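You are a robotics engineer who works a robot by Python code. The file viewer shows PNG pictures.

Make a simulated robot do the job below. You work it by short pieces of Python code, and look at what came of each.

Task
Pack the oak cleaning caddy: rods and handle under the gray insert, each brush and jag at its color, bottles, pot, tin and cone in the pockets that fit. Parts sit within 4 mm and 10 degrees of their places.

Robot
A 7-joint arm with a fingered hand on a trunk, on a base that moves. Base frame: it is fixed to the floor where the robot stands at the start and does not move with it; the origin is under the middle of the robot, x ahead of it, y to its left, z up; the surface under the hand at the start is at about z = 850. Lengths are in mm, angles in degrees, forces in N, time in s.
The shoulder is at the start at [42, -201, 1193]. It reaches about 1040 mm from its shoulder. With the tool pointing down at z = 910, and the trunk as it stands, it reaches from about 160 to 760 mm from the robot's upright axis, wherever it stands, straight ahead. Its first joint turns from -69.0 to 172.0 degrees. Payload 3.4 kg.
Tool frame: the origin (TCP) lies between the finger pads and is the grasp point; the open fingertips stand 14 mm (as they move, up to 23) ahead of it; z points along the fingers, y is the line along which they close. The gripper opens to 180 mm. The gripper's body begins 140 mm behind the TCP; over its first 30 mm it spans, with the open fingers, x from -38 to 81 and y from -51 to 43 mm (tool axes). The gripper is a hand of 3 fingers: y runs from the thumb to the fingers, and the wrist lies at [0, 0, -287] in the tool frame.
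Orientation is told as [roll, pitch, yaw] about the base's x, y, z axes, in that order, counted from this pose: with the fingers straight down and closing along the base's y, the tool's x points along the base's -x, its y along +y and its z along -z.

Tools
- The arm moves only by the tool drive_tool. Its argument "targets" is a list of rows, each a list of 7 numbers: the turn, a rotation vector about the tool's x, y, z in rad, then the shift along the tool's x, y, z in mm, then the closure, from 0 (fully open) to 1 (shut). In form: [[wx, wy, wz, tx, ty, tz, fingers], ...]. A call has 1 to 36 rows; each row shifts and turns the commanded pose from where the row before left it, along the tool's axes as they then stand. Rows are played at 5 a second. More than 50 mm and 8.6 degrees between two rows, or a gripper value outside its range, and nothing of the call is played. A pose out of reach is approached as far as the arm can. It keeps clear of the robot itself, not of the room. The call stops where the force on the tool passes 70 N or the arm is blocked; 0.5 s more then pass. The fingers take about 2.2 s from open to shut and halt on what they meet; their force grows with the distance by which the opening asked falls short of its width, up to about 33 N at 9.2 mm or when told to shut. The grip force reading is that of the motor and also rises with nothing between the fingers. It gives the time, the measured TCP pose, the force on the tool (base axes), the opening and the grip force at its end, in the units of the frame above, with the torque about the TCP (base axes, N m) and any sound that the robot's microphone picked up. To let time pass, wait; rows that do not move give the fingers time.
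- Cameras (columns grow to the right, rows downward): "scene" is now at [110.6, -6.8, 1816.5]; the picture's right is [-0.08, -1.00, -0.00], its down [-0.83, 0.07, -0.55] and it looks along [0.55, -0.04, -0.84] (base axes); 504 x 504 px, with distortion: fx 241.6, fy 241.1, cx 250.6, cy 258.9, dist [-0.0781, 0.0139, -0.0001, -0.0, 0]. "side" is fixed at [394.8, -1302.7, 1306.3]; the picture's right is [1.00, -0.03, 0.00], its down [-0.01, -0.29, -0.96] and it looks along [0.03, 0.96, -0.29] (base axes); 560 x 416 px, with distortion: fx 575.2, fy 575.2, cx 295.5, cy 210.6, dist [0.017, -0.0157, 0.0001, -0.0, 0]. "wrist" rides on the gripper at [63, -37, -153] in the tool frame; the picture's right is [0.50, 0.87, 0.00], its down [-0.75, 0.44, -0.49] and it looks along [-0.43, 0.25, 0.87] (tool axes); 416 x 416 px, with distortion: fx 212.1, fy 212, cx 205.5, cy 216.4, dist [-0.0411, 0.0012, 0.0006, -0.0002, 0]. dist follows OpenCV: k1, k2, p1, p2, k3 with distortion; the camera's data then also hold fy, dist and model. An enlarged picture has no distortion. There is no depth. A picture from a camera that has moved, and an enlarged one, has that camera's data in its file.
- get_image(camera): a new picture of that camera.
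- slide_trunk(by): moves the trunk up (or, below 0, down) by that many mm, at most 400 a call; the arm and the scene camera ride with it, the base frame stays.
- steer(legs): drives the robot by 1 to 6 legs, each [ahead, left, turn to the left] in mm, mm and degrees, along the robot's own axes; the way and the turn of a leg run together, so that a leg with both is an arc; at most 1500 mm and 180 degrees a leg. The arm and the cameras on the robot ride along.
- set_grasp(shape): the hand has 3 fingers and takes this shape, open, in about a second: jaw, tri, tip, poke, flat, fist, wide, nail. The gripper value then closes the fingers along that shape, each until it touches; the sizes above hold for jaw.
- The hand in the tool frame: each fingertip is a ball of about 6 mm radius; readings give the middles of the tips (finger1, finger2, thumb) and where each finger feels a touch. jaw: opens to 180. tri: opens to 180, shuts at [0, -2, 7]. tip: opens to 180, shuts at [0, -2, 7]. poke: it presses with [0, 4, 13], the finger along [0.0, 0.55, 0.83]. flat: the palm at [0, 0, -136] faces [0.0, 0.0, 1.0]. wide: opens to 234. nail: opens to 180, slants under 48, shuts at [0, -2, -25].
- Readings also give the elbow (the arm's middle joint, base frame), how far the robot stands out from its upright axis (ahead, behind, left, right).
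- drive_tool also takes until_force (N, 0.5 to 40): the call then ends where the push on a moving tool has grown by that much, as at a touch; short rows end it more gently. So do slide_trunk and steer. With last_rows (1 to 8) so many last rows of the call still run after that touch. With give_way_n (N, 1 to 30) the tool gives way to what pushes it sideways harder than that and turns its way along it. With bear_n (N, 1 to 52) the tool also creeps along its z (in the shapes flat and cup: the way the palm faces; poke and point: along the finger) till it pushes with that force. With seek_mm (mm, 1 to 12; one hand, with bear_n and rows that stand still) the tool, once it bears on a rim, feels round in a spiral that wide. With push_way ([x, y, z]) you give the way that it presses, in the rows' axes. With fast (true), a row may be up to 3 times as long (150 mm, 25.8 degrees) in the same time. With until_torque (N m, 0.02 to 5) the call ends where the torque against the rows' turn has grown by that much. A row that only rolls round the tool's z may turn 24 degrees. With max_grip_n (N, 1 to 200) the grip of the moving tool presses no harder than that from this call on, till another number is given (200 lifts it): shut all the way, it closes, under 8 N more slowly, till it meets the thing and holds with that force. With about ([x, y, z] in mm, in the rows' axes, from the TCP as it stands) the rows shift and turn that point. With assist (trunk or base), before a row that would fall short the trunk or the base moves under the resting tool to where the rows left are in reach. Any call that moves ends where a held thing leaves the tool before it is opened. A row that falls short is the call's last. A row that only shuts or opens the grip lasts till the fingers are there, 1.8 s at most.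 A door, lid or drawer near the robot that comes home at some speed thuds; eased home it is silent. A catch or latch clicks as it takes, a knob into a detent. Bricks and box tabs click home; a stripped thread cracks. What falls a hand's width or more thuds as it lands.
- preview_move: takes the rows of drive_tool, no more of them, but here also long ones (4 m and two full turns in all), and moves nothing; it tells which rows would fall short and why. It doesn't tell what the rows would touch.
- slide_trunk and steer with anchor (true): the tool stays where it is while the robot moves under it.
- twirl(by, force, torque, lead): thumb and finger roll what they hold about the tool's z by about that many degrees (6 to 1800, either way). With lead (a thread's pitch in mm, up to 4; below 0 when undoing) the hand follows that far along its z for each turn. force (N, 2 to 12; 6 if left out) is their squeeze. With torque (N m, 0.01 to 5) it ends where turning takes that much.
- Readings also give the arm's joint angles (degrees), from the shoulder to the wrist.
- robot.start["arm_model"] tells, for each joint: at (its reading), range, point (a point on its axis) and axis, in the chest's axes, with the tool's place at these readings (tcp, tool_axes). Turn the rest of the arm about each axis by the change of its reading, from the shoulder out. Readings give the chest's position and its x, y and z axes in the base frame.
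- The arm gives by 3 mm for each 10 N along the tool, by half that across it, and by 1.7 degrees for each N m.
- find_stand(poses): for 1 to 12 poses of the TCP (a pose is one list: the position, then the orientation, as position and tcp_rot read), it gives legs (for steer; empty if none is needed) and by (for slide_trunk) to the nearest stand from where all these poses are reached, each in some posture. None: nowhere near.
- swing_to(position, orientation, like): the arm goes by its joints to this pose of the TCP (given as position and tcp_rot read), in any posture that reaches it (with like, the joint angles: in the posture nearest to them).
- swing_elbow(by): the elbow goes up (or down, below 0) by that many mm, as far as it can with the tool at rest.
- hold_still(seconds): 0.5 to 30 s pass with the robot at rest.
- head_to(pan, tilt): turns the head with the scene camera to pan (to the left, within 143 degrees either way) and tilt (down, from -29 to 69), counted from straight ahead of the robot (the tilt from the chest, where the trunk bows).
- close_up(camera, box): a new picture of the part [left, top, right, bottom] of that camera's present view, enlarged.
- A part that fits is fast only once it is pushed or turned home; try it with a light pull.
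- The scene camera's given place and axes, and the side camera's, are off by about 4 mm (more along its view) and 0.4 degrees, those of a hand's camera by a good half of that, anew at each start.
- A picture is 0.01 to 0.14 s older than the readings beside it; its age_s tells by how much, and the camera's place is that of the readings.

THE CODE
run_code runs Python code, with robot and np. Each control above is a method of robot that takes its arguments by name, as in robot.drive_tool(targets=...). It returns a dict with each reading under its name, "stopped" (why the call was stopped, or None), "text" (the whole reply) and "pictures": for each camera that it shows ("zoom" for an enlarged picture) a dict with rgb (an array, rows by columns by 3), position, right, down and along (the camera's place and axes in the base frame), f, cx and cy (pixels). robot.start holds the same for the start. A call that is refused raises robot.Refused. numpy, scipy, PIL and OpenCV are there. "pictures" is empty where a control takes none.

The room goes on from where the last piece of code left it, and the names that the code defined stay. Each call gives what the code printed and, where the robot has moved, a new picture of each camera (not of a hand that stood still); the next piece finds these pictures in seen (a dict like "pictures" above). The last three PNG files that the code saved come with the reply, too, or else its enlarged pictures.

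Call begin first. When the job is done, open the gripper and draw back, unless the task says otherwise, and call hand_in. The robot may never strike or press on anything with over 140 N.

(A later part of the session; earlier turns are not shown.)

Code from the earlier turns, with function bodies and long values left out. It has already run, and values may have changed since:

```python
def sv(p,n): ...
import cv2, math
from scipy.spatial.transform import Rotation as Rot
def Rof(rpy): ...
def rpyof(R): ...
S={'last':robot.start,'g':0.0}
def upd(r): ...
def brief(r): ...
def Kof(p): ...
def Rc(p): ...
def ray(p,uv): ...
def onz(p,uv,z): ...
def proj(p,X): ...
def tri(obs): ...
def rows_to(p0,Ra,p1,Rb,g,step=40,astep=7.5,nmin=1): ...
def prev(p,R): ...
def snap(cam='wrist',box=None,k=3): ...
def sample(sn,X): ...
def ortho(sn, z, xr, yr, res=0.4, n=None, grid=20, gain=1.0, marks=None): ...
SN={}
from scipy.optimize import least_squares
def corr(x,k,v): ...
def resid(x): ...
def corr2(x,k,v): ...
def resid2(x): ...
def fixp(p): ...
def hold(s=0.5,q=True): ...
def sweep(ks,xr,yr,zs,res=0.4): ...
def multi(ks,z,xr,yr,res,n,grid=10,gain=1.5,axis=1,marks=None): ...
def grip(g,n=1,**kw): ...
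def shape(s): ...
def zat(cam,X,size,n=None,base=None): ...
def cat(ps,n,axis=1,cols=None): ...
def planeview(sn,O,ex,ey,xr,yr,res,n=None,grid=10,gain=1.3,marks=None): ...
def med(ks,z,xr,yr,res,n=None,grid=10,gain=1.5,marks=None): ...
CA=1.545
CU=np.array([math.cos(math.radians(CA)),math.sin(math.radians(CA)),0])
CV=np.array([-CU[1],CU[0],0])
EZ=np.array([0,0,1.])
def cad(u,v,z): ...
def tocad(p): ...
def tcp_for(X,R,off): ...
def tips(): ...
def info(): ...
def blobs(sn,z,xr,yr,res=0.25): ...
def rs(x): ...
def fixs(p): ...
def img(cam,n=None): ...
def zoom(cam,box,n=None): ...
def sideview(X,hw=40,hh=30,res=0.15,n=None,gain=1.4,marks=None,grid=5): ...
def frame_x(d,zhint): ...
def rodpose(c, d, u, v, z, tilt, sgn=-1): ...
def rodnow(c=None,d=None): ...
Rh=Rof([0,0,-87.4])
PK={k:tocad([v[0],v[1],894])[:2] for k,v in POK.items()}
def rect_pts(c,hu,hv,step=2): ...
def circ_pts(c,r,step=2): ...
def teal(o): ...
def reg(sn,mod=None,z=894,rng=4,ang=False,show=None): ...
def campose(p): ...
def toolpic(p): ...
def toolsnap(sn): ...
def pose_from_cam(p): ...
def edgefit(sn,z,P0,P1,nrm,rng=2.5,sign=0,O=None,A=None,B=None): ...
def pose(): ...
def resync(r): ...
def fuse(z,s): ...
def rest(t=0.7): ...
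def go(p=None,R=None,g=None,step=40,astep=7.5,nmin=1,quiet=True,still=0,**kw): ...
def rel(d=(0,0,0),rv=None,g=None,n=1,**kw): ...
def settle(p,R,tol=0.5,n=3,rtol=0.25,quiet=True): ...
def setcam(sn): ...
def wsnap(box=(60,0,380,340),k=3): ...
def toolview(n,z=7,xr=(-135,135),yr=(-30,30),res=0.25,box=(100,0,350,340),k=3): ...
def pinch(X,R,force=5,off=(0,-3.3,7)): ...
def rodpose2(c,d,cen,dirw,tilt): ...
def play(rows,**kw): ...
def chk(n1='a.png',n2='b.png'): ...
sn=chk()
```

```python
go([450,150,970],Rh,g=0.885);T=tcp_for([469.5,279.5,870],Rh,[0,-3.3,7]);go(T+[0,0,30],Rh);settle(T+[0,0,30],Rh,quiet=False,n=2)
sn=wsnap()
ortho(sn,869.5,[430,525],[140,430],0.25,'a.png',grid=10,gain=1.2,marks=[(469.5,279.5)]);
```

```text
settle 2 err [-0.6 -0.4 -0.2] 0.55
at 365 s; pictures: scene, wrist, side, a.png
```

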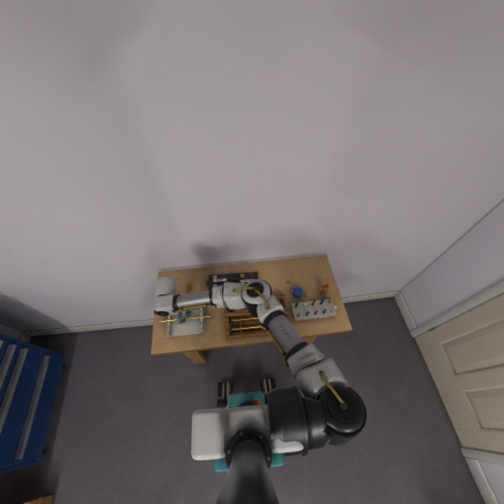

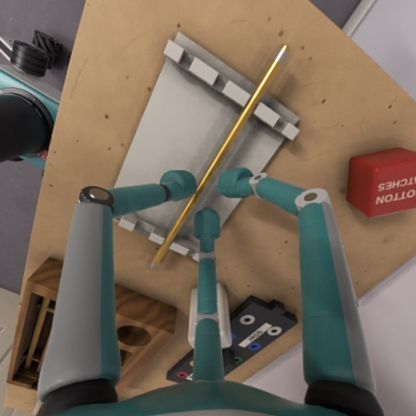

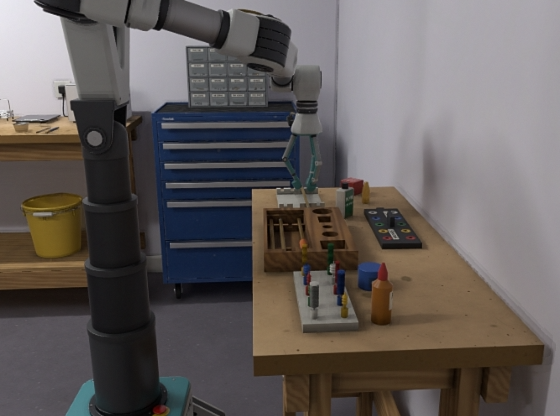

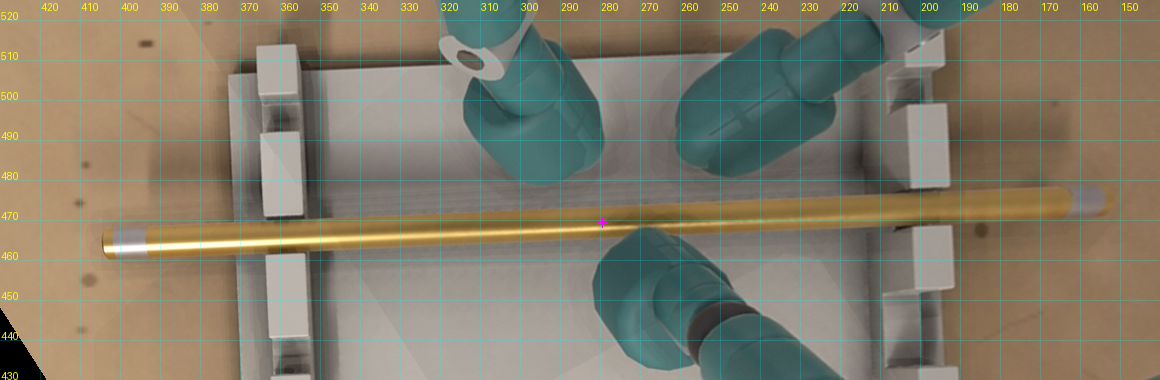

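```python
pinch([469.7,279.2,869.6],Rh)
rel([0,0,15],n=4);rest();info()
assert S['last']['touch'] and S['last']['touch'][2] is not None and abs(S['last']['touch'][2][2]-7)<2.5
rc=[0,-4.8,8.0];rd=[250,1.5,0]
p,R=pose()
go([p[0],p[1],925],step=8);go([435,270,925],step=12)
T,R=rodpose(rc,rd,10,0,915,0,sgn=1);go(T,R,step=15)
T,R=rodpose(rc,rd,10,0,903,15,sgn=1);go(T,R,step=5,astep=3);settle(T,R,n=2,quiet=False);info();rodnow()
sn=toolview('a.png',z=7.5,box=(0,0,416,416));print(reg(sn,ang=True))
p,R=pose();e1=p+R@[125,-4,8];e2=p+R@[-125,-5.5,8];print(e1,e2)
cat([sideview(e1,marks=[e1]),sideview(e2,marks=[e2])],'b.png')
```

```text
settle 3 err [-0.2  0.6 -0.3] 0.6
 pos [473.7, 277.3, 877.5] [-0.3, 0.6, -87.4] F [0.05, -0.17, -0.15] Tq [-0.02, -0.01, 0.01] gap 6.6 gf 5.0 tips [[4.3, 3.5, 7.1], [-5.4, 4.1, 7.0], [0.1, -12.1, 6.7]] touch [[3.1, 1.4, 7.0], [-3.4, 1.5, 6.6], [-0.1, -8.3, 6.8]]
 pos [472.4, 278.9, 892.1] [-0.3, 0.6, -87.4] F [0.03, -0.18, -0.96] Tq [-0.01, 0.04, -0.01] gap 5.9 gf 5.2 tips [[4.5, 3.0, 7.6], [-5.4, 4.1, 7.0], [0.1, -12.1, 6.7]] touch [[2.8, 1.3, 7.1], [-3.4, 0.9, 7.8], [-0.6, -8.4, 6.7]]
settle 2 err [-0.4  0.2  0.3] 0.43
 pos [431.7, -73.2, 908.7] [-15.5, 0.0, -88.0] F [-0.21, 0.43, -0.72] Tq [0.03, -0.01, -0.05] gap 6.6 gf 5.0 tips [[4.5, 3.0, 7.6], [-5.4, 4.1, 7.0], [0.1, -12.1, 6.7]] touch [[2.5, 0.5, 6.7], [-3.3, 0.7, 6.5], [0.2, -8.2, 7.6]]
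rod [array([  10.5, -125.3,  903.1]), array([ 10.3,  -0.3, 902.8]), array([ 10.1, 124.7, 902.4])]
[-1.1 -0.7 -0.1]
[421.1  52.5 902.4] [ 428.3 -197.4  903.1]
at 390 s; pictures: scene, wrist, side, a.png, b.png
```

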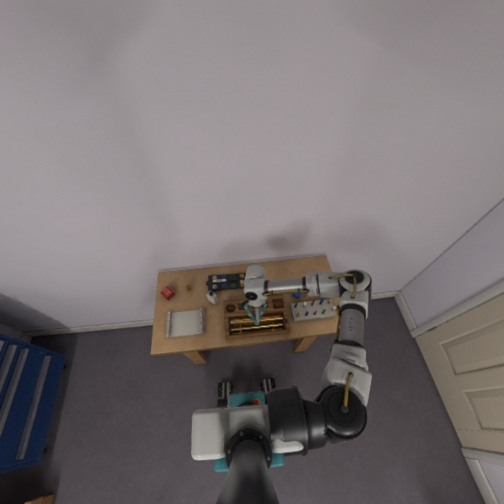

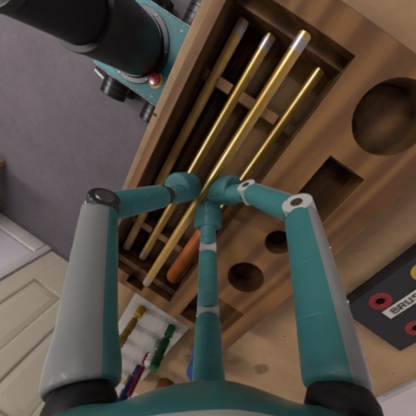

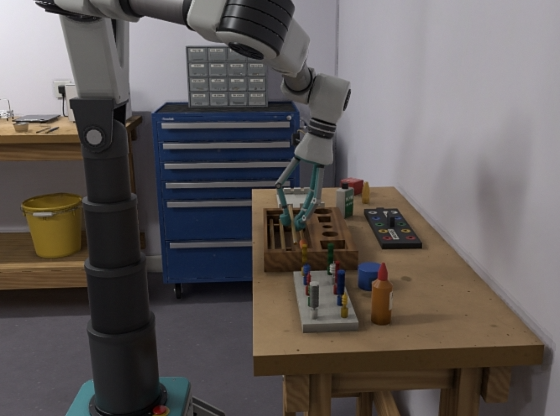

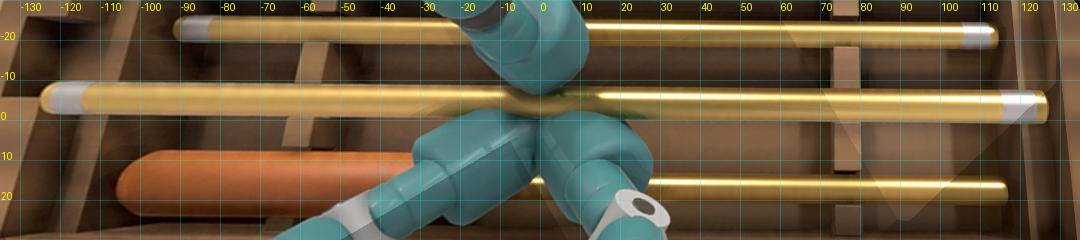

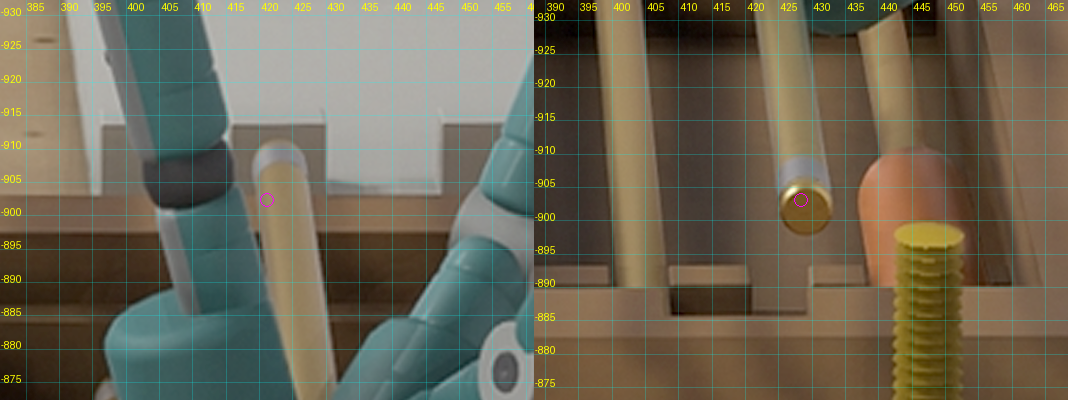

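```python
rel(-CU*1.9-CV*0.6-EZ*12,n=3);rel(-EZ*10,n=5,until_force=2.5);rest();info();rodnow()
sn=wsnap([0,0,416,416]);print(reg(sn))
planeview(sn,cad(0,0,877),-CV,-CU,[-140,140],[-50,30],0.25,'a.png',gain=1.6);
cat([sideview(cad(0,76,875),55,25,0.12,gain=1.8),sideview(cad(0,-125,890),55,25,0.12,gain=1.8)],'b.png',axis=0)
```

```text
pos [429.7, -72.5, 888.5] [-15.5, 0.0, -88.0] F [0.25, -0.01, -1.22] Tq [0.0, -0.01, 0.03] gap 6.5 gf 4.7 tips [[4.5, 3.0, 7.6], [-5.4, 4.1, 7.0], [0.1, -12.1, 6.7]] touch [[2.1, 2.2, 6.1], [-2.1, 2.1, 7.5], [-0.2, -7.3, 7.2]]
rod [array([   8.6, -125.8,  881.8]), array([  8.3,  -0.8, 881.6]), array([  8. , 124.2, 881.5])]
[-0.4  0.1]
at 393 s; pictures: scene, wrist, side, a.png, b.png
```

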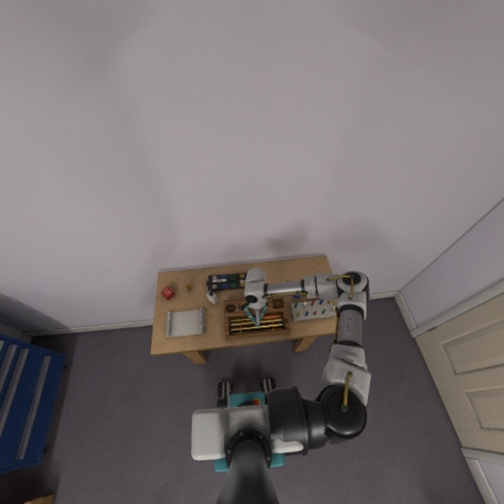

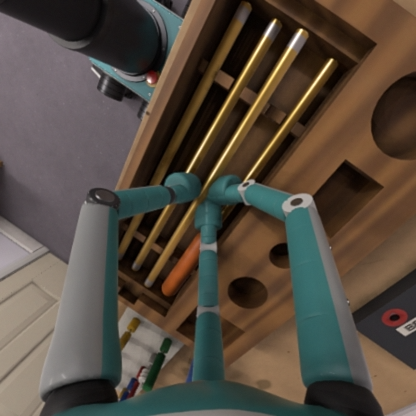

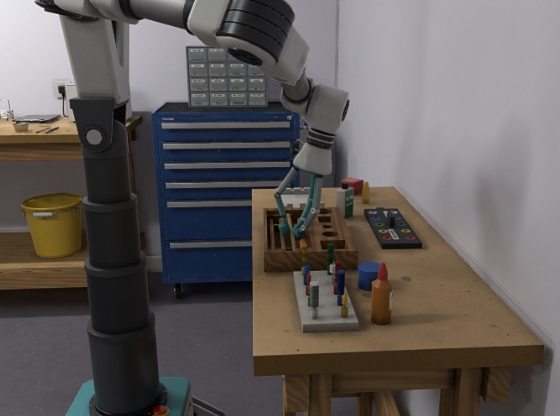

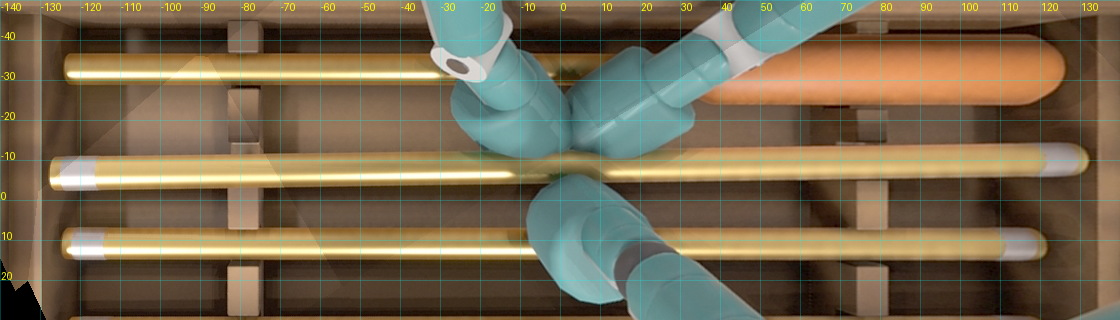

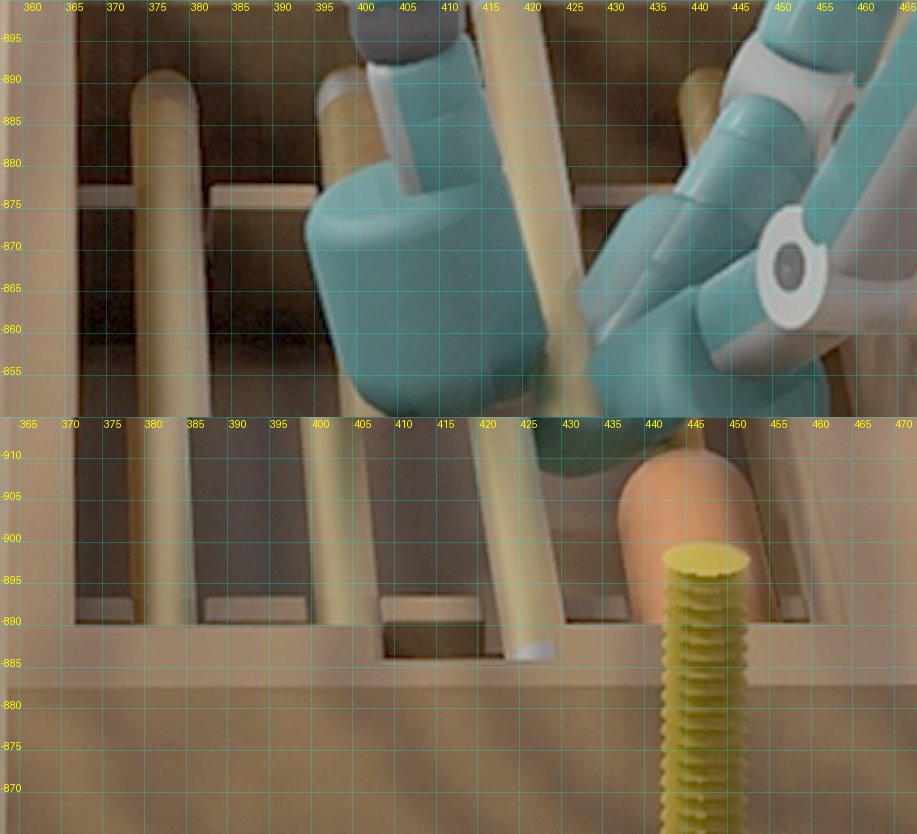

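```python
rel(CU*1.2,rv=[0,0,-0.9]);rest()
rel(-EZ*8.5,n=6,until_force=2.5);rest();info();rodnow()
sn=wsnap([100,0,350,340])
planeview(sn,cad(0,0,873),-CV,-CU,[-140,140],[-50,30],0.25,'c.png',gain=1.6);
```

```text
t 396.7 pos [429.9, -72.7, 879.2] rot [-15.3, 0.3, -88.9] F [-1.9, -0.3, -0.6] gap 5.6 gf 4.5 stop stopped in row 6: the force on the tool changed by as much as was asked; the commanded pose now lies on the row's line, as far along as the tool got
 pos [429.9, -72.7, 879.2] [-15.3, 0.3, -88.9] F [-1.35, 0.34, 0.49] Tq [0.03, -0.04, 0.01] gap 5.6 gf 5.4 tips [[4.4, 3.5, 6.4], [-5.4, 4.1, 7.0], [0.1, -12.1, 6.7]] touch [[2.4, 2.1, 7.0], [-3.8, 1.0, 7.2], [0.0, -8.2, 6.4]]
rod [array([   7. , -125.3,  873. ]), array([  8.7,  -0.3, 873.1]), array([ 10.3, 124.7, 873.1])]
at 397 s; pictures: scene, wrist, side, c.png
```

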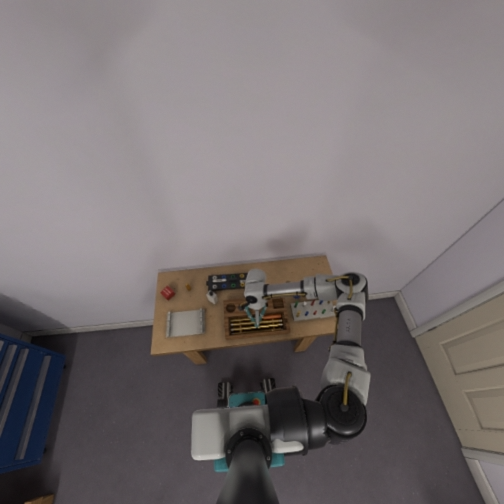

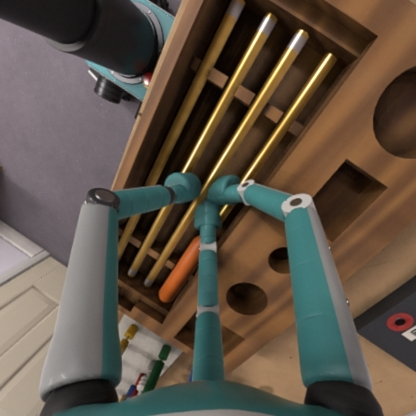

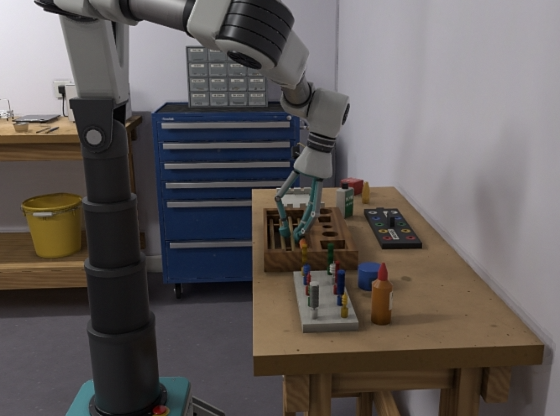

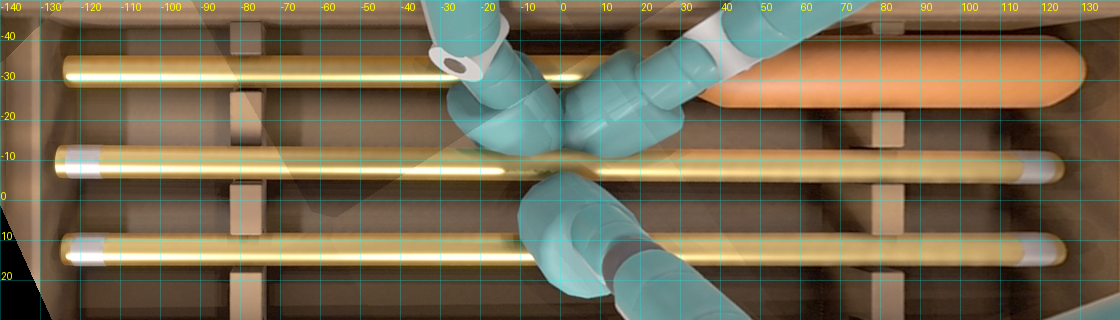

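```python
grip(0.94,2);rel(EZ*1,g=0.915,still=2);hold();info()
rel([3,0,25],n=6,until_force=3)
go(cad(0,0,970),[0,0,-88.5],g=0.5);rest()
sn=chk()
```

```text
pos [428.7, -73.9, 882.3] [-15.3, 0.2, -88.9] F [-3.95, -0.23, 1.5] Tq [-0.01, -0.11, 0.06] gap 12.7 gf 0.0 tips [[9.1, 5.6, 6.7], [-9.9, 6.4, 7.4], [0.1, -14.0, 7.1]] touch [[33.6, 27.0, -20.5], [-34.4, 26.6, -22.0], None]
[-0.4 -0.9]
at 404 s; pictures: scene, wrist, side, a.png, b.png
```

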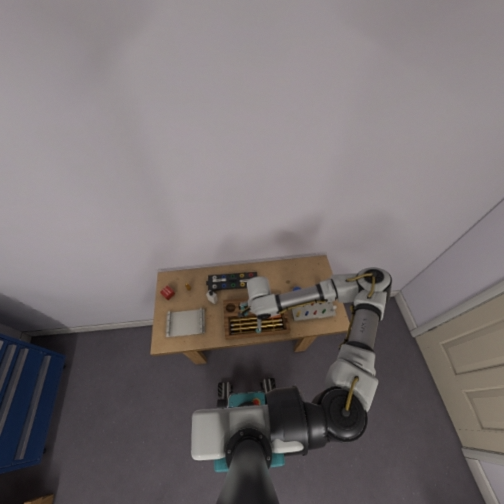

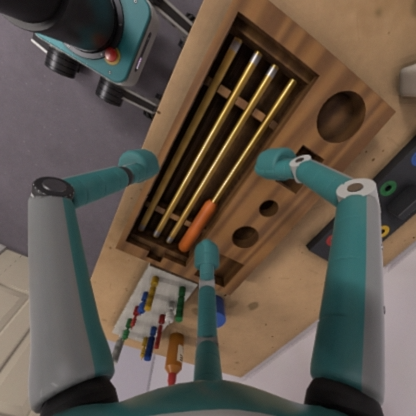

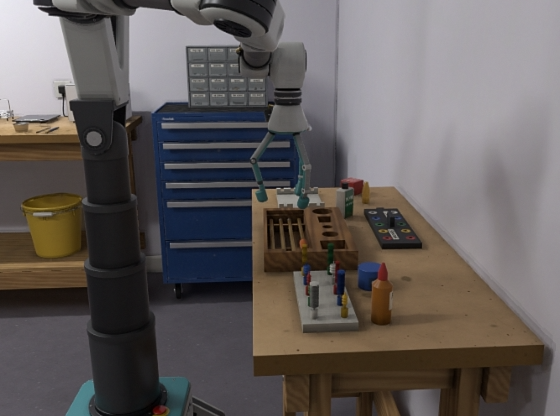

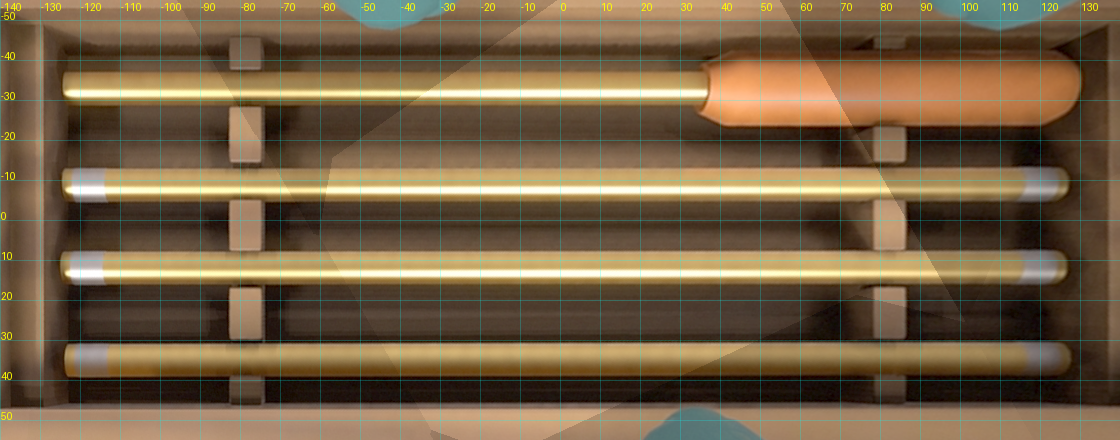

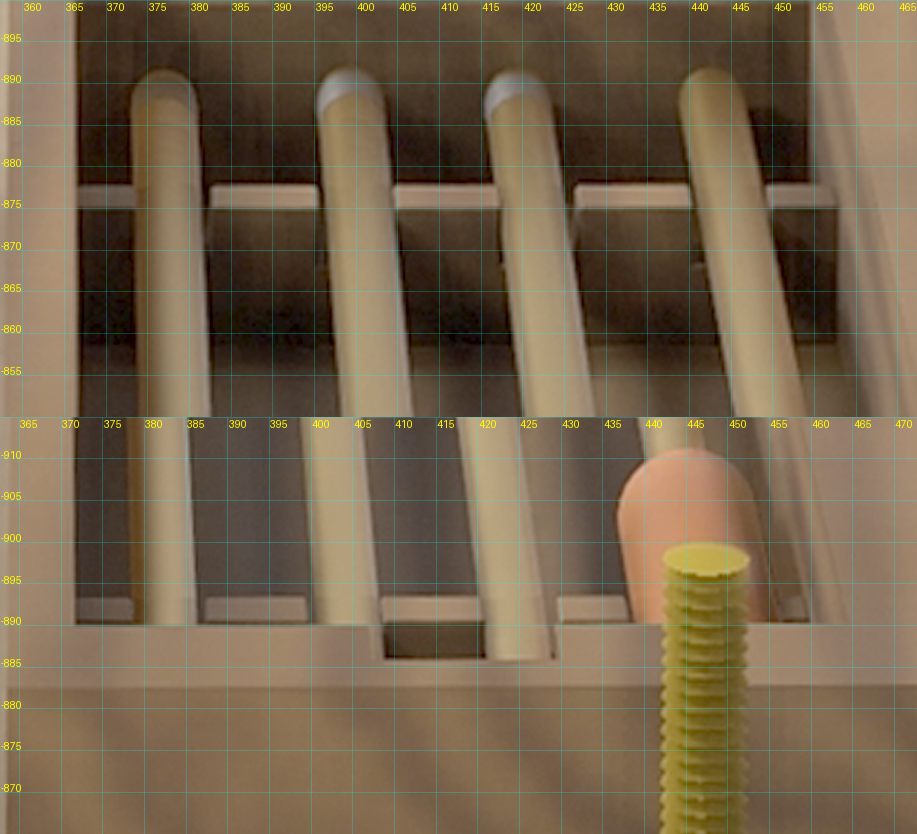

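```python
go([520,-40,1000],[0,0,-89.5],g=0.5);go([672,33,960],[0,0,-89.5]);rest();print(S['last']['joint angles'])
SN['k']=wsnap([0,0,416,380])
ortho(SN['k'],862,[605,730],[-120,195],0.28,'a.png',grid=10,gain=1.6)
cat([sideview(np.array([668,10,875]),55,25,0.12,gain=1.8),sideview(np.array([668,-102.5,865]),55,25,0.12,gain=1.8)],'b.png',axis=0)
print(sweep(['k','d','h'],[625,715],[-85,5],np.arange(855,870,0.25)),sweep(['k','d','e'],[660,680],[5,45],np.arange(875,900,0.5)))
```

```text
[82.4, 5.2, -102.6, 62.3, 89.2, -74.6, 57.6]
(np.float64(863.75), 0.69) (np.float64(889.0), 0.38)
at 407 s; pictures: scene, wrist, side, a.png, b.png
```

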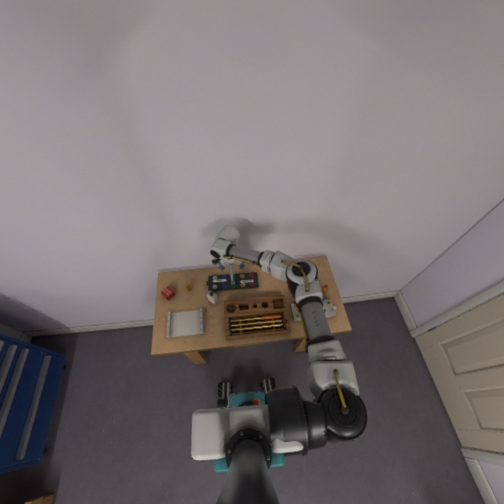

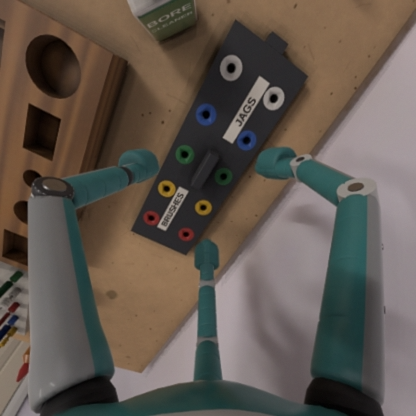

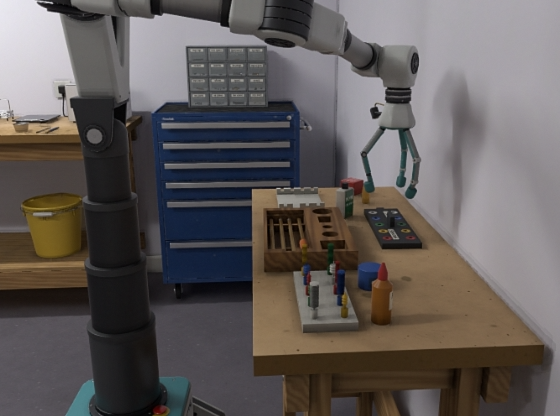

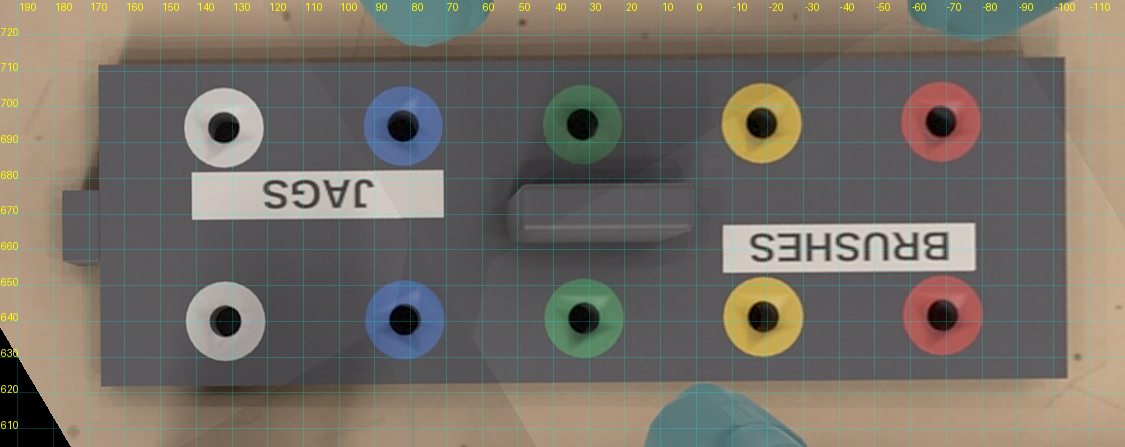

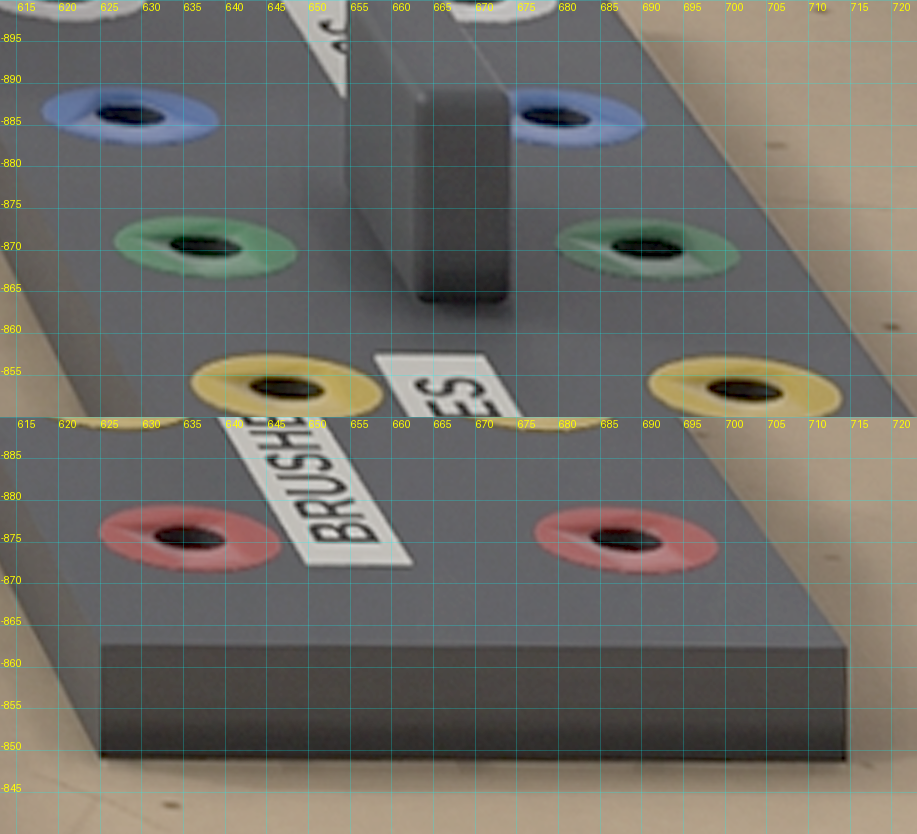

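```python
Ri=Rof([0,0,-89.55])
go([672,32.2,915],Ri,g=0.835,still=2)
pinch([668,32.2,878],Ri,force=22,off=(0,-4.2,7))
rel([0,0,8],n=4);rest(1);info()
cat([sideview(np.array([668,10,885]),55,25,0.12,gain=1.8),sideview(np.array([668,-102.5,865]),55,25,0.12,gain=1.8)],'b.png',axis=0)
```

```text
settle 1 err [ 0.2 -0.4 -0.1] 0.02
 pos [671.3, 33.6, 885.0] [-0.1, 0.2, -89.5] F [0.56, -0.31, -0.06] Tq [-0.03, -0.01, 0.03] gap 15.0 gf 22.3 tips [[4.8, 2.8, 4.6], [-5.1, 3.5, 5.6], [0.6, -14.9, 6.4]] touch [[2.8, 0.4, 7.0], [-4.0, -0.2, 6.4], [-0.5, -11.9, 7.4]]
 pos [670.6, 32.1, 893.9] [-0.1, 0.1, -89.6] F [0.0, 0.12, -2.94] Tq [0.03, -0.05, -0.05] gap 14.8 gf 21.7 tips [[3.0, 3.5, 4.9], [-5.8, 1.7, 4.8], [0.0, -16.0, 5.3]] touch [[3.2, -0.1, 6.5], [-4.8, 0.0, 5.4], [-0.4, -13.0, 7.2]]
at 420 s; pictures: scene, wrist, side, b.png
```

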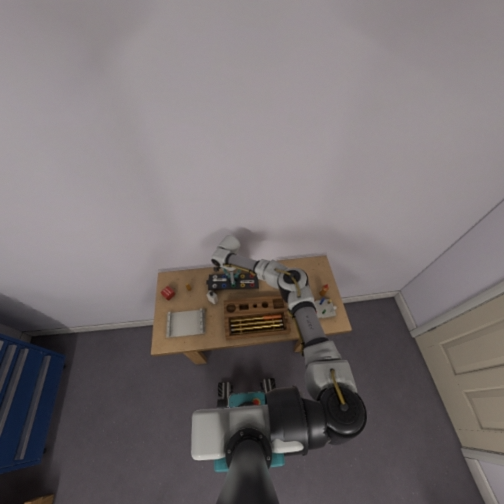

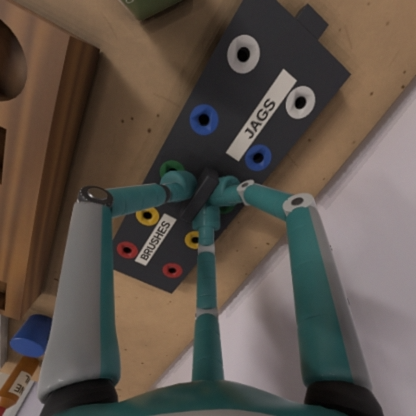

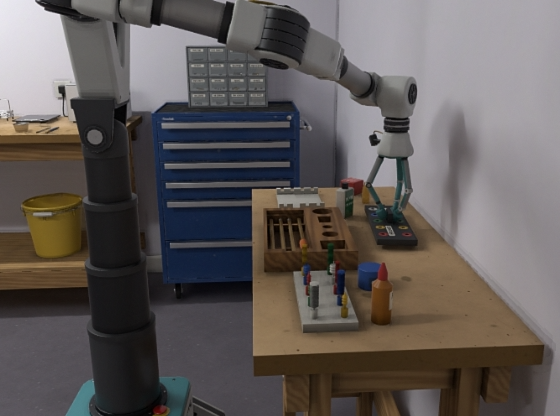

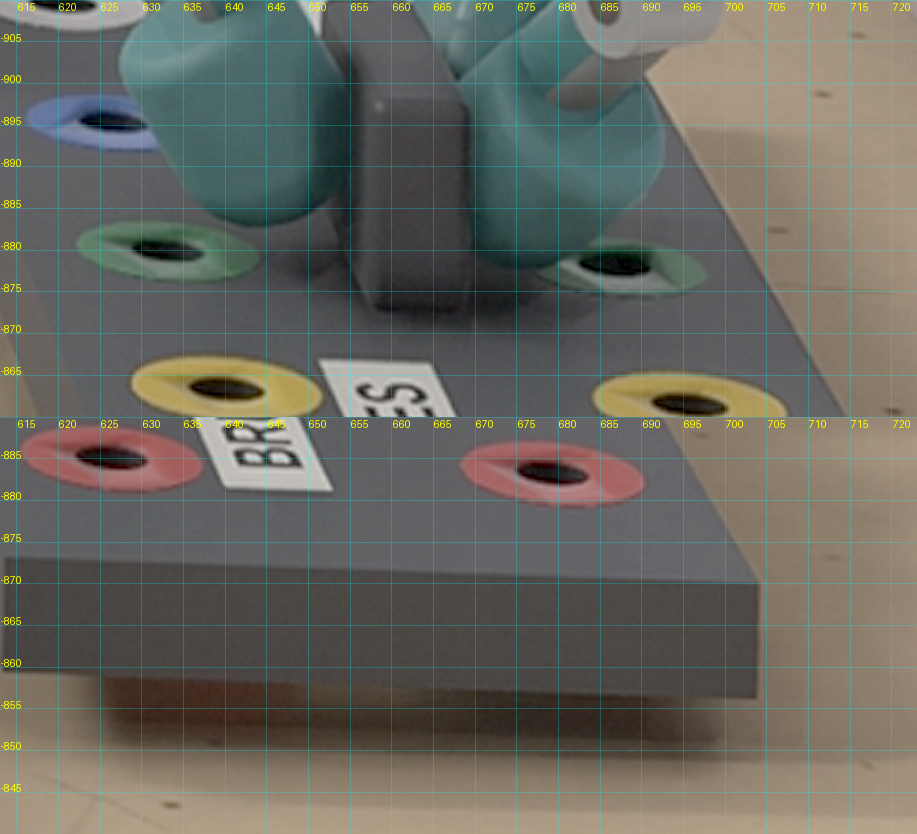

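```python
def m3(pts2,z):
    a=np.array(pts2,float);return np.c_[a[:,:2],np.full(len(a),z),a[:,2:4],np.zeros(len(a))]
def fitpose(sn,mod,p0,R0_,rngs=(4,2,1.2),prior=None,minq=2.0,verbose=False,useteal=True):
    p=np.array(p0,float);R=np.array(R0_,float);b=sn['base'] if 'base' in sn else sn;c=np.array(b['position'])
    for rng in rngs:
        X=p+mod[:,:3]@R.T;N=mod[:,3:6]@R.T;Tn=np.cross(R[:,2],N)
        s=np.arange(-rng-0.6,rng+.61,0.1)
        o=np.mean([sample(sn,X[:,None]+s[None,:,None]*N[:,None]+t*Tn[:,None]).astype(np.float32) for t in(-0.5,0,0.5)],0)
        wide=sample(sn,X[:,None]+np.linspace(-rng-2,rng+2,15)[None,:,None]*N[:,None])
        ok=~(teal(wide).any(1)) if useteal else (wide.sum(2)>0).all(1)
        o=cv2.GaussianBlur(o,(13,1),2.0,sigmaY=0.01)
        d=np.linalg.norm(np.gradient(o,axis=1),axis=2)[:,6:-6];ss=s[6:-6]
        i=d.argmax(1);q=d.max(1);w=np.clip(d-0.6*q[:,None],0,None)*(np.abs(ss[None]-ss[i][:,None])<0.8)
        off=(w*ss).sum(1)/np.maximum(w.sum(1),1e-9);ok&=(q>minq)&(i>0)&(i<len(ss)-1)
        Y=X+off[:,None]*N;n=np.cross(Y-c,Tn);n/=np.linalg.norm(n,axis=1)[:,None]
        def f(x):
            Rn=Rot.from_rotvec(x[3:]*0.01).as_matrix()@R
            r=((p+x[:3]+mod[ok,:3]@Rn.T-c)*n[ok]).sum(1)
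            if prior is not None:
                e=np.r_[p+x[:3]-p0,np.degrees(Rot.from_matrix(Rn@np.array(R0_).T).as_rotvec())]/np.array(prior)*0.2
                r=np.r_[r,e]
            return r
        so=least_squares(f,np.zeros(6),loss='cauchy' if rng<3 else 'soft_l1',f_scale=0.25)
        p=p+so.x[:3];R=Rot.from_rotvec(so.x[3:]*0.01).as_matrix()@R
    res=so.fun[:ok.sum()]
    if verbose: print('fit n',ok.sum(),'med',round(float(np.median(abs(res))),3))
    fitpose.last=(ok,off,res)
    return p,R
HOLES=[(u,v) for u in(27,-27) for v in(-100,-50,0,50,100)]
RINGS=m3(sum([circ_pts(h,11,2.5) for h in HOLES if h[1]!=0],[]),0.3)
EDG=m3(rect_pts([0,0],45,135,3),0)
IMOD=np.r_[RINGS,EDG]
def Rz(a): return Rot.from_euler('z',a,degrees=True).as_matrix()
def eul(R): return Rot.from_matrix(R).as_euler('xyz',degrees=True)
with np.printoptions(precision=2):
    pi,Rin=fitpose(SN['k'],RINGS,[668,32,863],Rz(180.45),verbose=True,minq=1.0);print(pi,eul(Rin))
    ok,off,res=fitpose.last;print('ring radius err',np.median(off[ok]))
    for P0,P1,n in [((45,-120),(45,120),(1,0)),((-45,-120),(-45,120),(-1,0)),((-40,135),(40,135),(0,1)),((-40,-135),(-15,-135),(0,-1)),((15,-135),(40,-135),(0,-1)),((-7,-145),(7,-145),(0,-1))]:
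        print(n,np.round(edgefit(SN['k'],0,P0,P1,n,O=pi,A=Rin[:,0],B=Rin[:,1]),2))
    sn=wsnap([0,0,416,380])
    p,R=pose()
    pi,Rin=fitpose(sn,RINGS,[664,31.5,872],Rz(177.5),rngs=(7,4,2,1.2),verbose=True,minq=1.0);print(pi,eul(Rin))
    IT=(R.T@(pi-p),R.T@Rin);print(IT[0],eul(IT[1]))
planeview(sn,pi,-Rin[:,1],-Rin[:,0],[-150,160],[-55,55],0.28,'a.png',gain=1.6,marks=[(-v,-u,11) for u,v in HOLES]);
```

```text
fit n 218 med 0.036
[667.97  32.06 862.72] [   0.03    0.01 -179.53]
ring radius err 0.0354564447529499
(1, 0) [-0.09  4.04]
(-1, 0) [1.58 1.86]
(0, 1) [-0.12  7.61]
(0, -1) [0.15 2.26]
(0, -1) [-0.02  5.  ]
(0, -1) [0.43 6.56]
fit n 91 med 0.259
[664.02  31.95 867.2 ] [  1.59  -8.49 177.03]
[-0.5  -7.65 26.31] [-178.26    8.57  -86.51]
at 420 s; pictures: a.png
```

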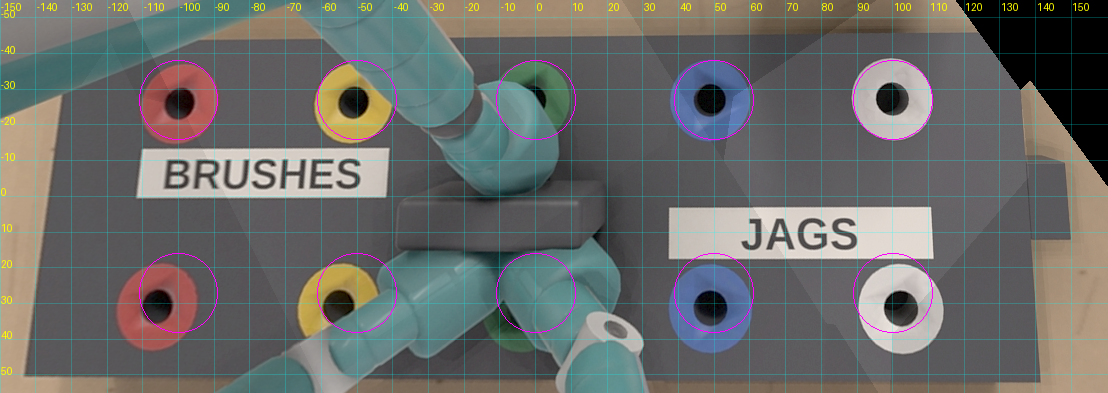

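```python
def fit_insert(sn,p0,R0_,verbose=True):
    p=np.array(p0,float);R=np.array(R0_);c=np.array((sn['base'] if 'base' in sn else sn)['position'])
    for it in range(2):
        obs=[]
        for u,v in HOLES:
            if v==0: continue
            g=np.arange(-11,11,0.2);X=p+(u+g[:,None,None])*R[:,0]+(v+g[None,:,None])*R[:,1]
            o=sample(sn,X);m=((o.max(2)<32)&(o.sum(2)>0)).astype(np.uint8)
            m=cv2.morphologyEx(m,cv2.MORPH_OPEN,np.ones((13,13)));n,lab,st,ce=cv2.connectedComponentsWithStats(m)
            for j in range(1,n):
                if 35<st[j,4]*0.04<85 and abs(st[j,2]-st[j,3])<9:
                    obs.append(((u,v,0),p+(u+g[0]+0.2*ce[j,1])*R[:,0]+(v+g[0]+0.2*ce[j,0])*R[:,1]))
        if len(obs)<4: break
        A=np.array([o[0] for o in obs],float);D=np.array([o[1] for o in obs])-c;D/=np.linalg.norm(D,axis=1)[:,None]
        def f(x):
            Y=p+x[:3]+A@(Rot.from_rotvec(x[3:]*.01).as_matrix()@R).T-c
            return (Y-D*(Y*D).sum(1)[:,None]).ravel()
        so=least_squares(f,np.zeros(6),loss='soft_l1',f_scale=0.5);p=p+so.x[:3];R=Rot.from_rotvec(so.x[3:]*.01).as_matrix()@R
    if verbose: print('holes',len(obs),end=' ')
    return fitpose(sn,RINGS,p,R,rngs=(1.5,1.0),verbose=verbose,minq=1.0)
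with np.printoptions(precision=2):
    pi,Rin=fit_insert(sn,[664,31.5,872],Rz(177.5));print(pi,eul(Rin))
    IT=(R.T@(pi-p),R.T@Rin);print(IT[0],eul(IT[1]))
planeview(sn,pi,-Rin[:,1],-Rin[:,0],[-150,160],[-55,55],0.28,'a.png',gain=1.6,marks=[(-v,-u,11) for u,v in HOLES]);
```

```text
holes 6 fit n 199 med 0.021
[664.46  31.05 871.89] [ -0.09  -0.66 177.71]
[-1.39 -7.21 21.63] [-179.95    0.75  -87.2 ]
at 420 s; pictures: a.png
```

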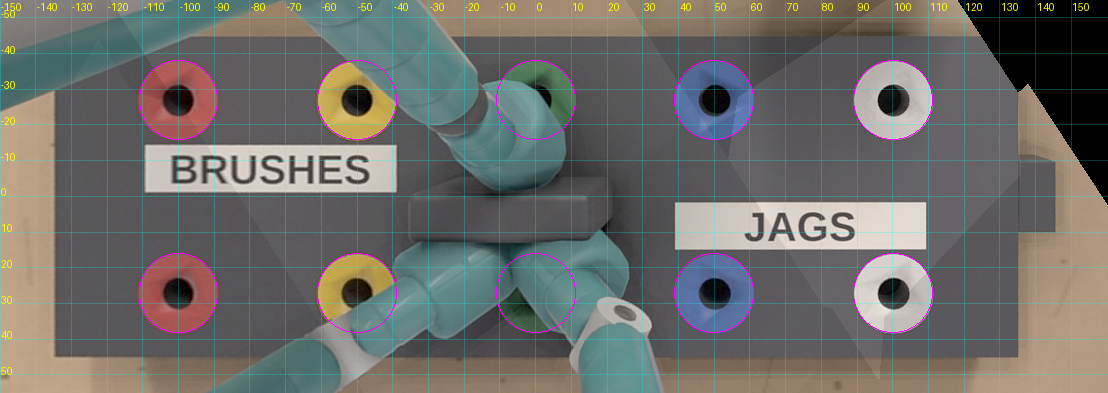

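```python
def ins_now():
    p,R=pose();return p+R@IT[0],R@IT[1]
def ins_meas(verbose=True,box=(0,0,416,380)):
    global IT
    sn=wsnap(box);p,R=pose();pi,Rin=fit_insert(sn,*ins_now(),verbose=verbose)
    IT=(R.T@(pi-p),R.T@Rin)
    if verbose:
        with np.printoptions(precision=2): print('in hand',IT[0],eul(IT[1]))
    return sn,pi,Rin
def ins_tcp(pi,Rin):
    R=Rin@IT[1].T;return np.array(pi)-R@IT[0],R
go(*ins_tcp([664,31,928],Rz(177.7)),step=8)
go(*ins_tcp([660,-85,928],Rz(177.7)),step=15)
go(*ins_tcp([480,-85,928],Rz(177.7)),step=15);rest();info();sn,pi,Rin=ins_meas()
go(*ins_tcp([480,-85,928],Rz(270)),astep=5);print(S['last']['joint angles'])
go(*ins_tcp([480,-85,928],Rz(360+CA)),astep=5);print(S['last']['joint angles']);rest();info();sn,pi,Rin=ins_meas()
```

```text
pos [488.4, -84.7, 951.9] [0.3, -0.3, -89.5] F [-0.14, 0.05, -3.57] Tq [-0.01, -0.05, -0.03] gap 15.4 gf 22.4 tips [[3.0, 3.5, 4.9], [-6.0, 3.3, 5.2], [-0.2, -15.6, 6.3]] touch [[3.1, 0.3, 5.5], [-5.2, 0.1, 6.5], [-0.4, -13.3, 5.4]]
holes 5 fit n 199 med 0.024
in hand [-1.39 -7.02 21.6 ] [-179.9     1.42  -86.76]
[90.1, 34.9, -116.5, 117.7, 77.2, -65.4, -8.0]
[95.2, 32.7, -122.5, 117.8, 80.5, -61.9, -98.9]
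 pos [472.7, -85.8, 949.5] [1.2, -0.3, 94.9] F [-0.15, 0.25, -3.19] Tq [0.0, 0.0, -0.02] gap 15.4 gf 22.2 tips [[3.0, 3.5, 4.9], [-6.0, 3.3, 5.2], [-0.2, -15.6, 6.3]] touch [[2.7, 0.4, 5.5], [-4.8, 0.0, 5.8], [-0.7, -12.7, 6.0]]
holes 4 fit n 201 med 0.021
in hand [-1.4  -7.01 21.64] [-179.87    1.47  -86.64]
at 438 s; pictures: scene, wrist, side, 1237_zoom.png, 1238_zoom.png, 1239_zoom.png
```

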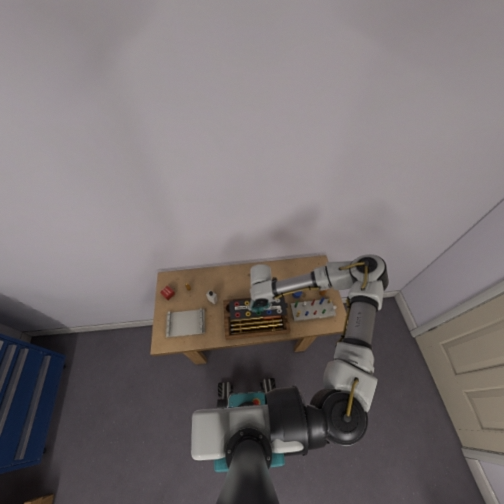

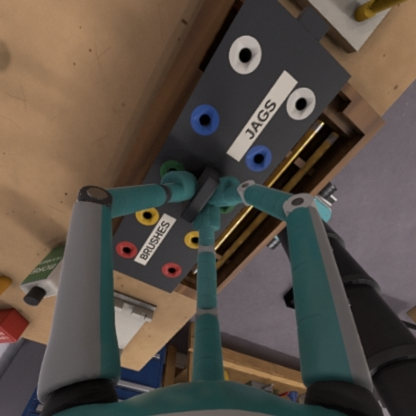

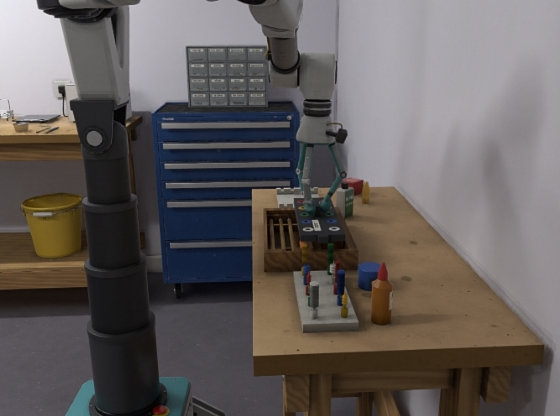

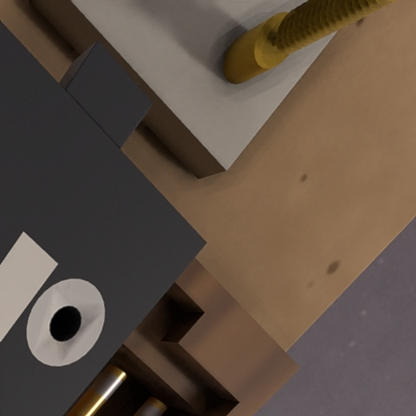

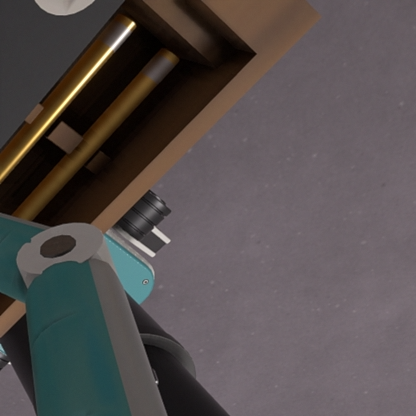

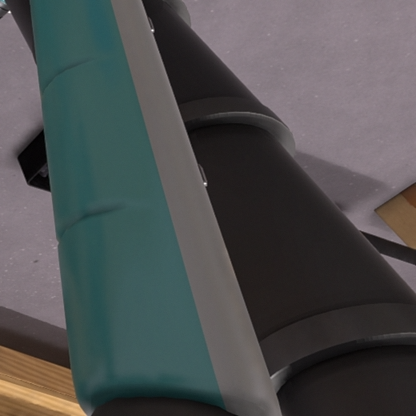

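```python
FE={'comp':['r',0,0,45.9,135.75],'pot':['c',*PK['pot'],24.75],'cone':['c',*PK['cone'],11.75],'oil':['c',*PK['oil'],17.75],'rect':['r',*PK['rect'],15.75,23.75],'tin':['r',*PK['tin'],26.75,26.75],'out':['r',39.7,-0.5,95,154.5]}
def fpts(f): return m3(rect_pts(f[1:3],f[3],f[4],3 if f[4]>50 else 2) if f[0]=='r' else circ_pts(f[1:3],f[3]),0)
RCAD=Rz(CA)
with np.printoptions(precision=2):
  for it in range(3):
    acc={k:[] for k in FE}
    mod=np.concatenate([fpts(FE[k]) for k in FE if k!='out' or it>1])
    for k in ['a','c','d','e','f','h']:
        pc,Rcd=fitpose(SN[k],mod,cad(0,0,894),RCAD,rngs=(2.5,1.2),prior=[5,5,1,.1,.1,1],minq=0.5)
        if it==2: print(k,tocad(pc),eul(Rcd),np.median(abs(fitpose.last[2])))
        for n,f in FE.items():
            m=fpts(f);fitpose(SN[k],m,pc,Rcd,rngs=(2.5 if (n=='out' and it==0) else 1.3,),prior=[1e-3]*6,minq=0.5);ok,off,_=fitpose.last
            acc[n].append((m[ok],off[ok]))
    for n,f in FE.items():
        m=np.concatenate([a[0] for a in acc[n]]);o=np.concatenate([a[1] for a in acc[n]])
        A=np.c_[m[:,3],m[:,4],np.ones(len(m))] if f[0]=='c' else np.c_[m[:,3],m[:,4],abs(m[:,3]),abs(m[:,4])]
        x=least_squares(lambda x:A@x-o,np.zeros(A.shape[1]),loss='cauchy',f_scale=0.3).x
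        FE[n]=[f[0]]+[round(float(a+b),2) for a,b in zip(f[1:],x)]
    c=np.array(FE['comp'][1:3])
    for n in FE: FE[n][1]=round(FE[n][1]-c[0],2);FE[n][2]=round(FE[n][2]-c[1],2)
    print(FE)
```

```text
{'comp': ['r', np.float64(0.0), np.float64(0.0), 45.87, 135.67], 'pot': ['c', np.float64(90.76), np.float64(119.73), 24.74], 'cone': ['c', np.float64(90.72), np.float64(-0.05), 11.8], 'oil': ['c', np.float64(90.75), np.float64(-49.96), 17.78], 'rect': ['r', np.float64(90.75), np.float64(55.86), 15.88, 23.85], 'tin': ['r', np.float64(90.77), np.float64(-116.78), 26.85, 26.87], 'out': ['r', np.float64(40.9), np.float64(0.01), 94.76, 154.67]}
{'comp': ['r', np.float64(0.0), np.float64(0.0), 45.87, 135.64], 'pot': ['c', np.float64(90.78), np.float64(119.74), 24.75], 'cone': ['c', np.float64(90.74), np.float64(-0.04), 11.81], 'oil': ['c', np.float64(90.77), np.float64(-49.95), 17.79], 'rect': ['r', np.float64(90.77), np.float64(55.87), 15.88, 23.85], 'tin': ['r', np.float64(90.78), np.float64(-116.78), 26.86, 26.87], 'out': ['r', np.float64(40.92), np.float64(0.01), 94.78, 154.66]}
a [ -0.49   0.22 894.14] [ 0.03 -0.01  1.61] 0.04859822277797132
c [  0.82   0.23 894.32] [0.05 0.02 1.64] 0.043234132074232434
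d [ -0.38   0.01 893.5 ] [0.01 0.17 1.42] 0.029578113749117563
e [  0.3    0.18 894.56] [0.07 0.07 1.53] 0.041139943941061574
f [ -0.88  -0.06 893.83] [0.03 0.01 1.45] 0.041641665367080805
h [  0.26  -0.61 894.47] [-0.03  0.09  1.53] 0.051552424956597065
{'comp': ['r', np.float64(0.0), np.float64(0.0), 45.88, 135.63], 'pot': ['c', np.float64(90.8), np.float64(119.73), 24.75], 'cone': ['c', np.float64(90.76), np.float64(-0.03), 11.81], 'oil': ['c', np.float64(90.79), np.float64(-49.93), 17.79], 'rect': ['r', np.float64(90.79), np.float64(55.87), 15.88, 23.85], 'tin': ['r', np.float64(90.77), np.float64(-116.76), 26.87, 26.87], 'out': ['r', np.float64(40.93), np.float64(0.0), 94.8, 154.64]}
at 438 s; pictures: none, as the robot has not moved
```

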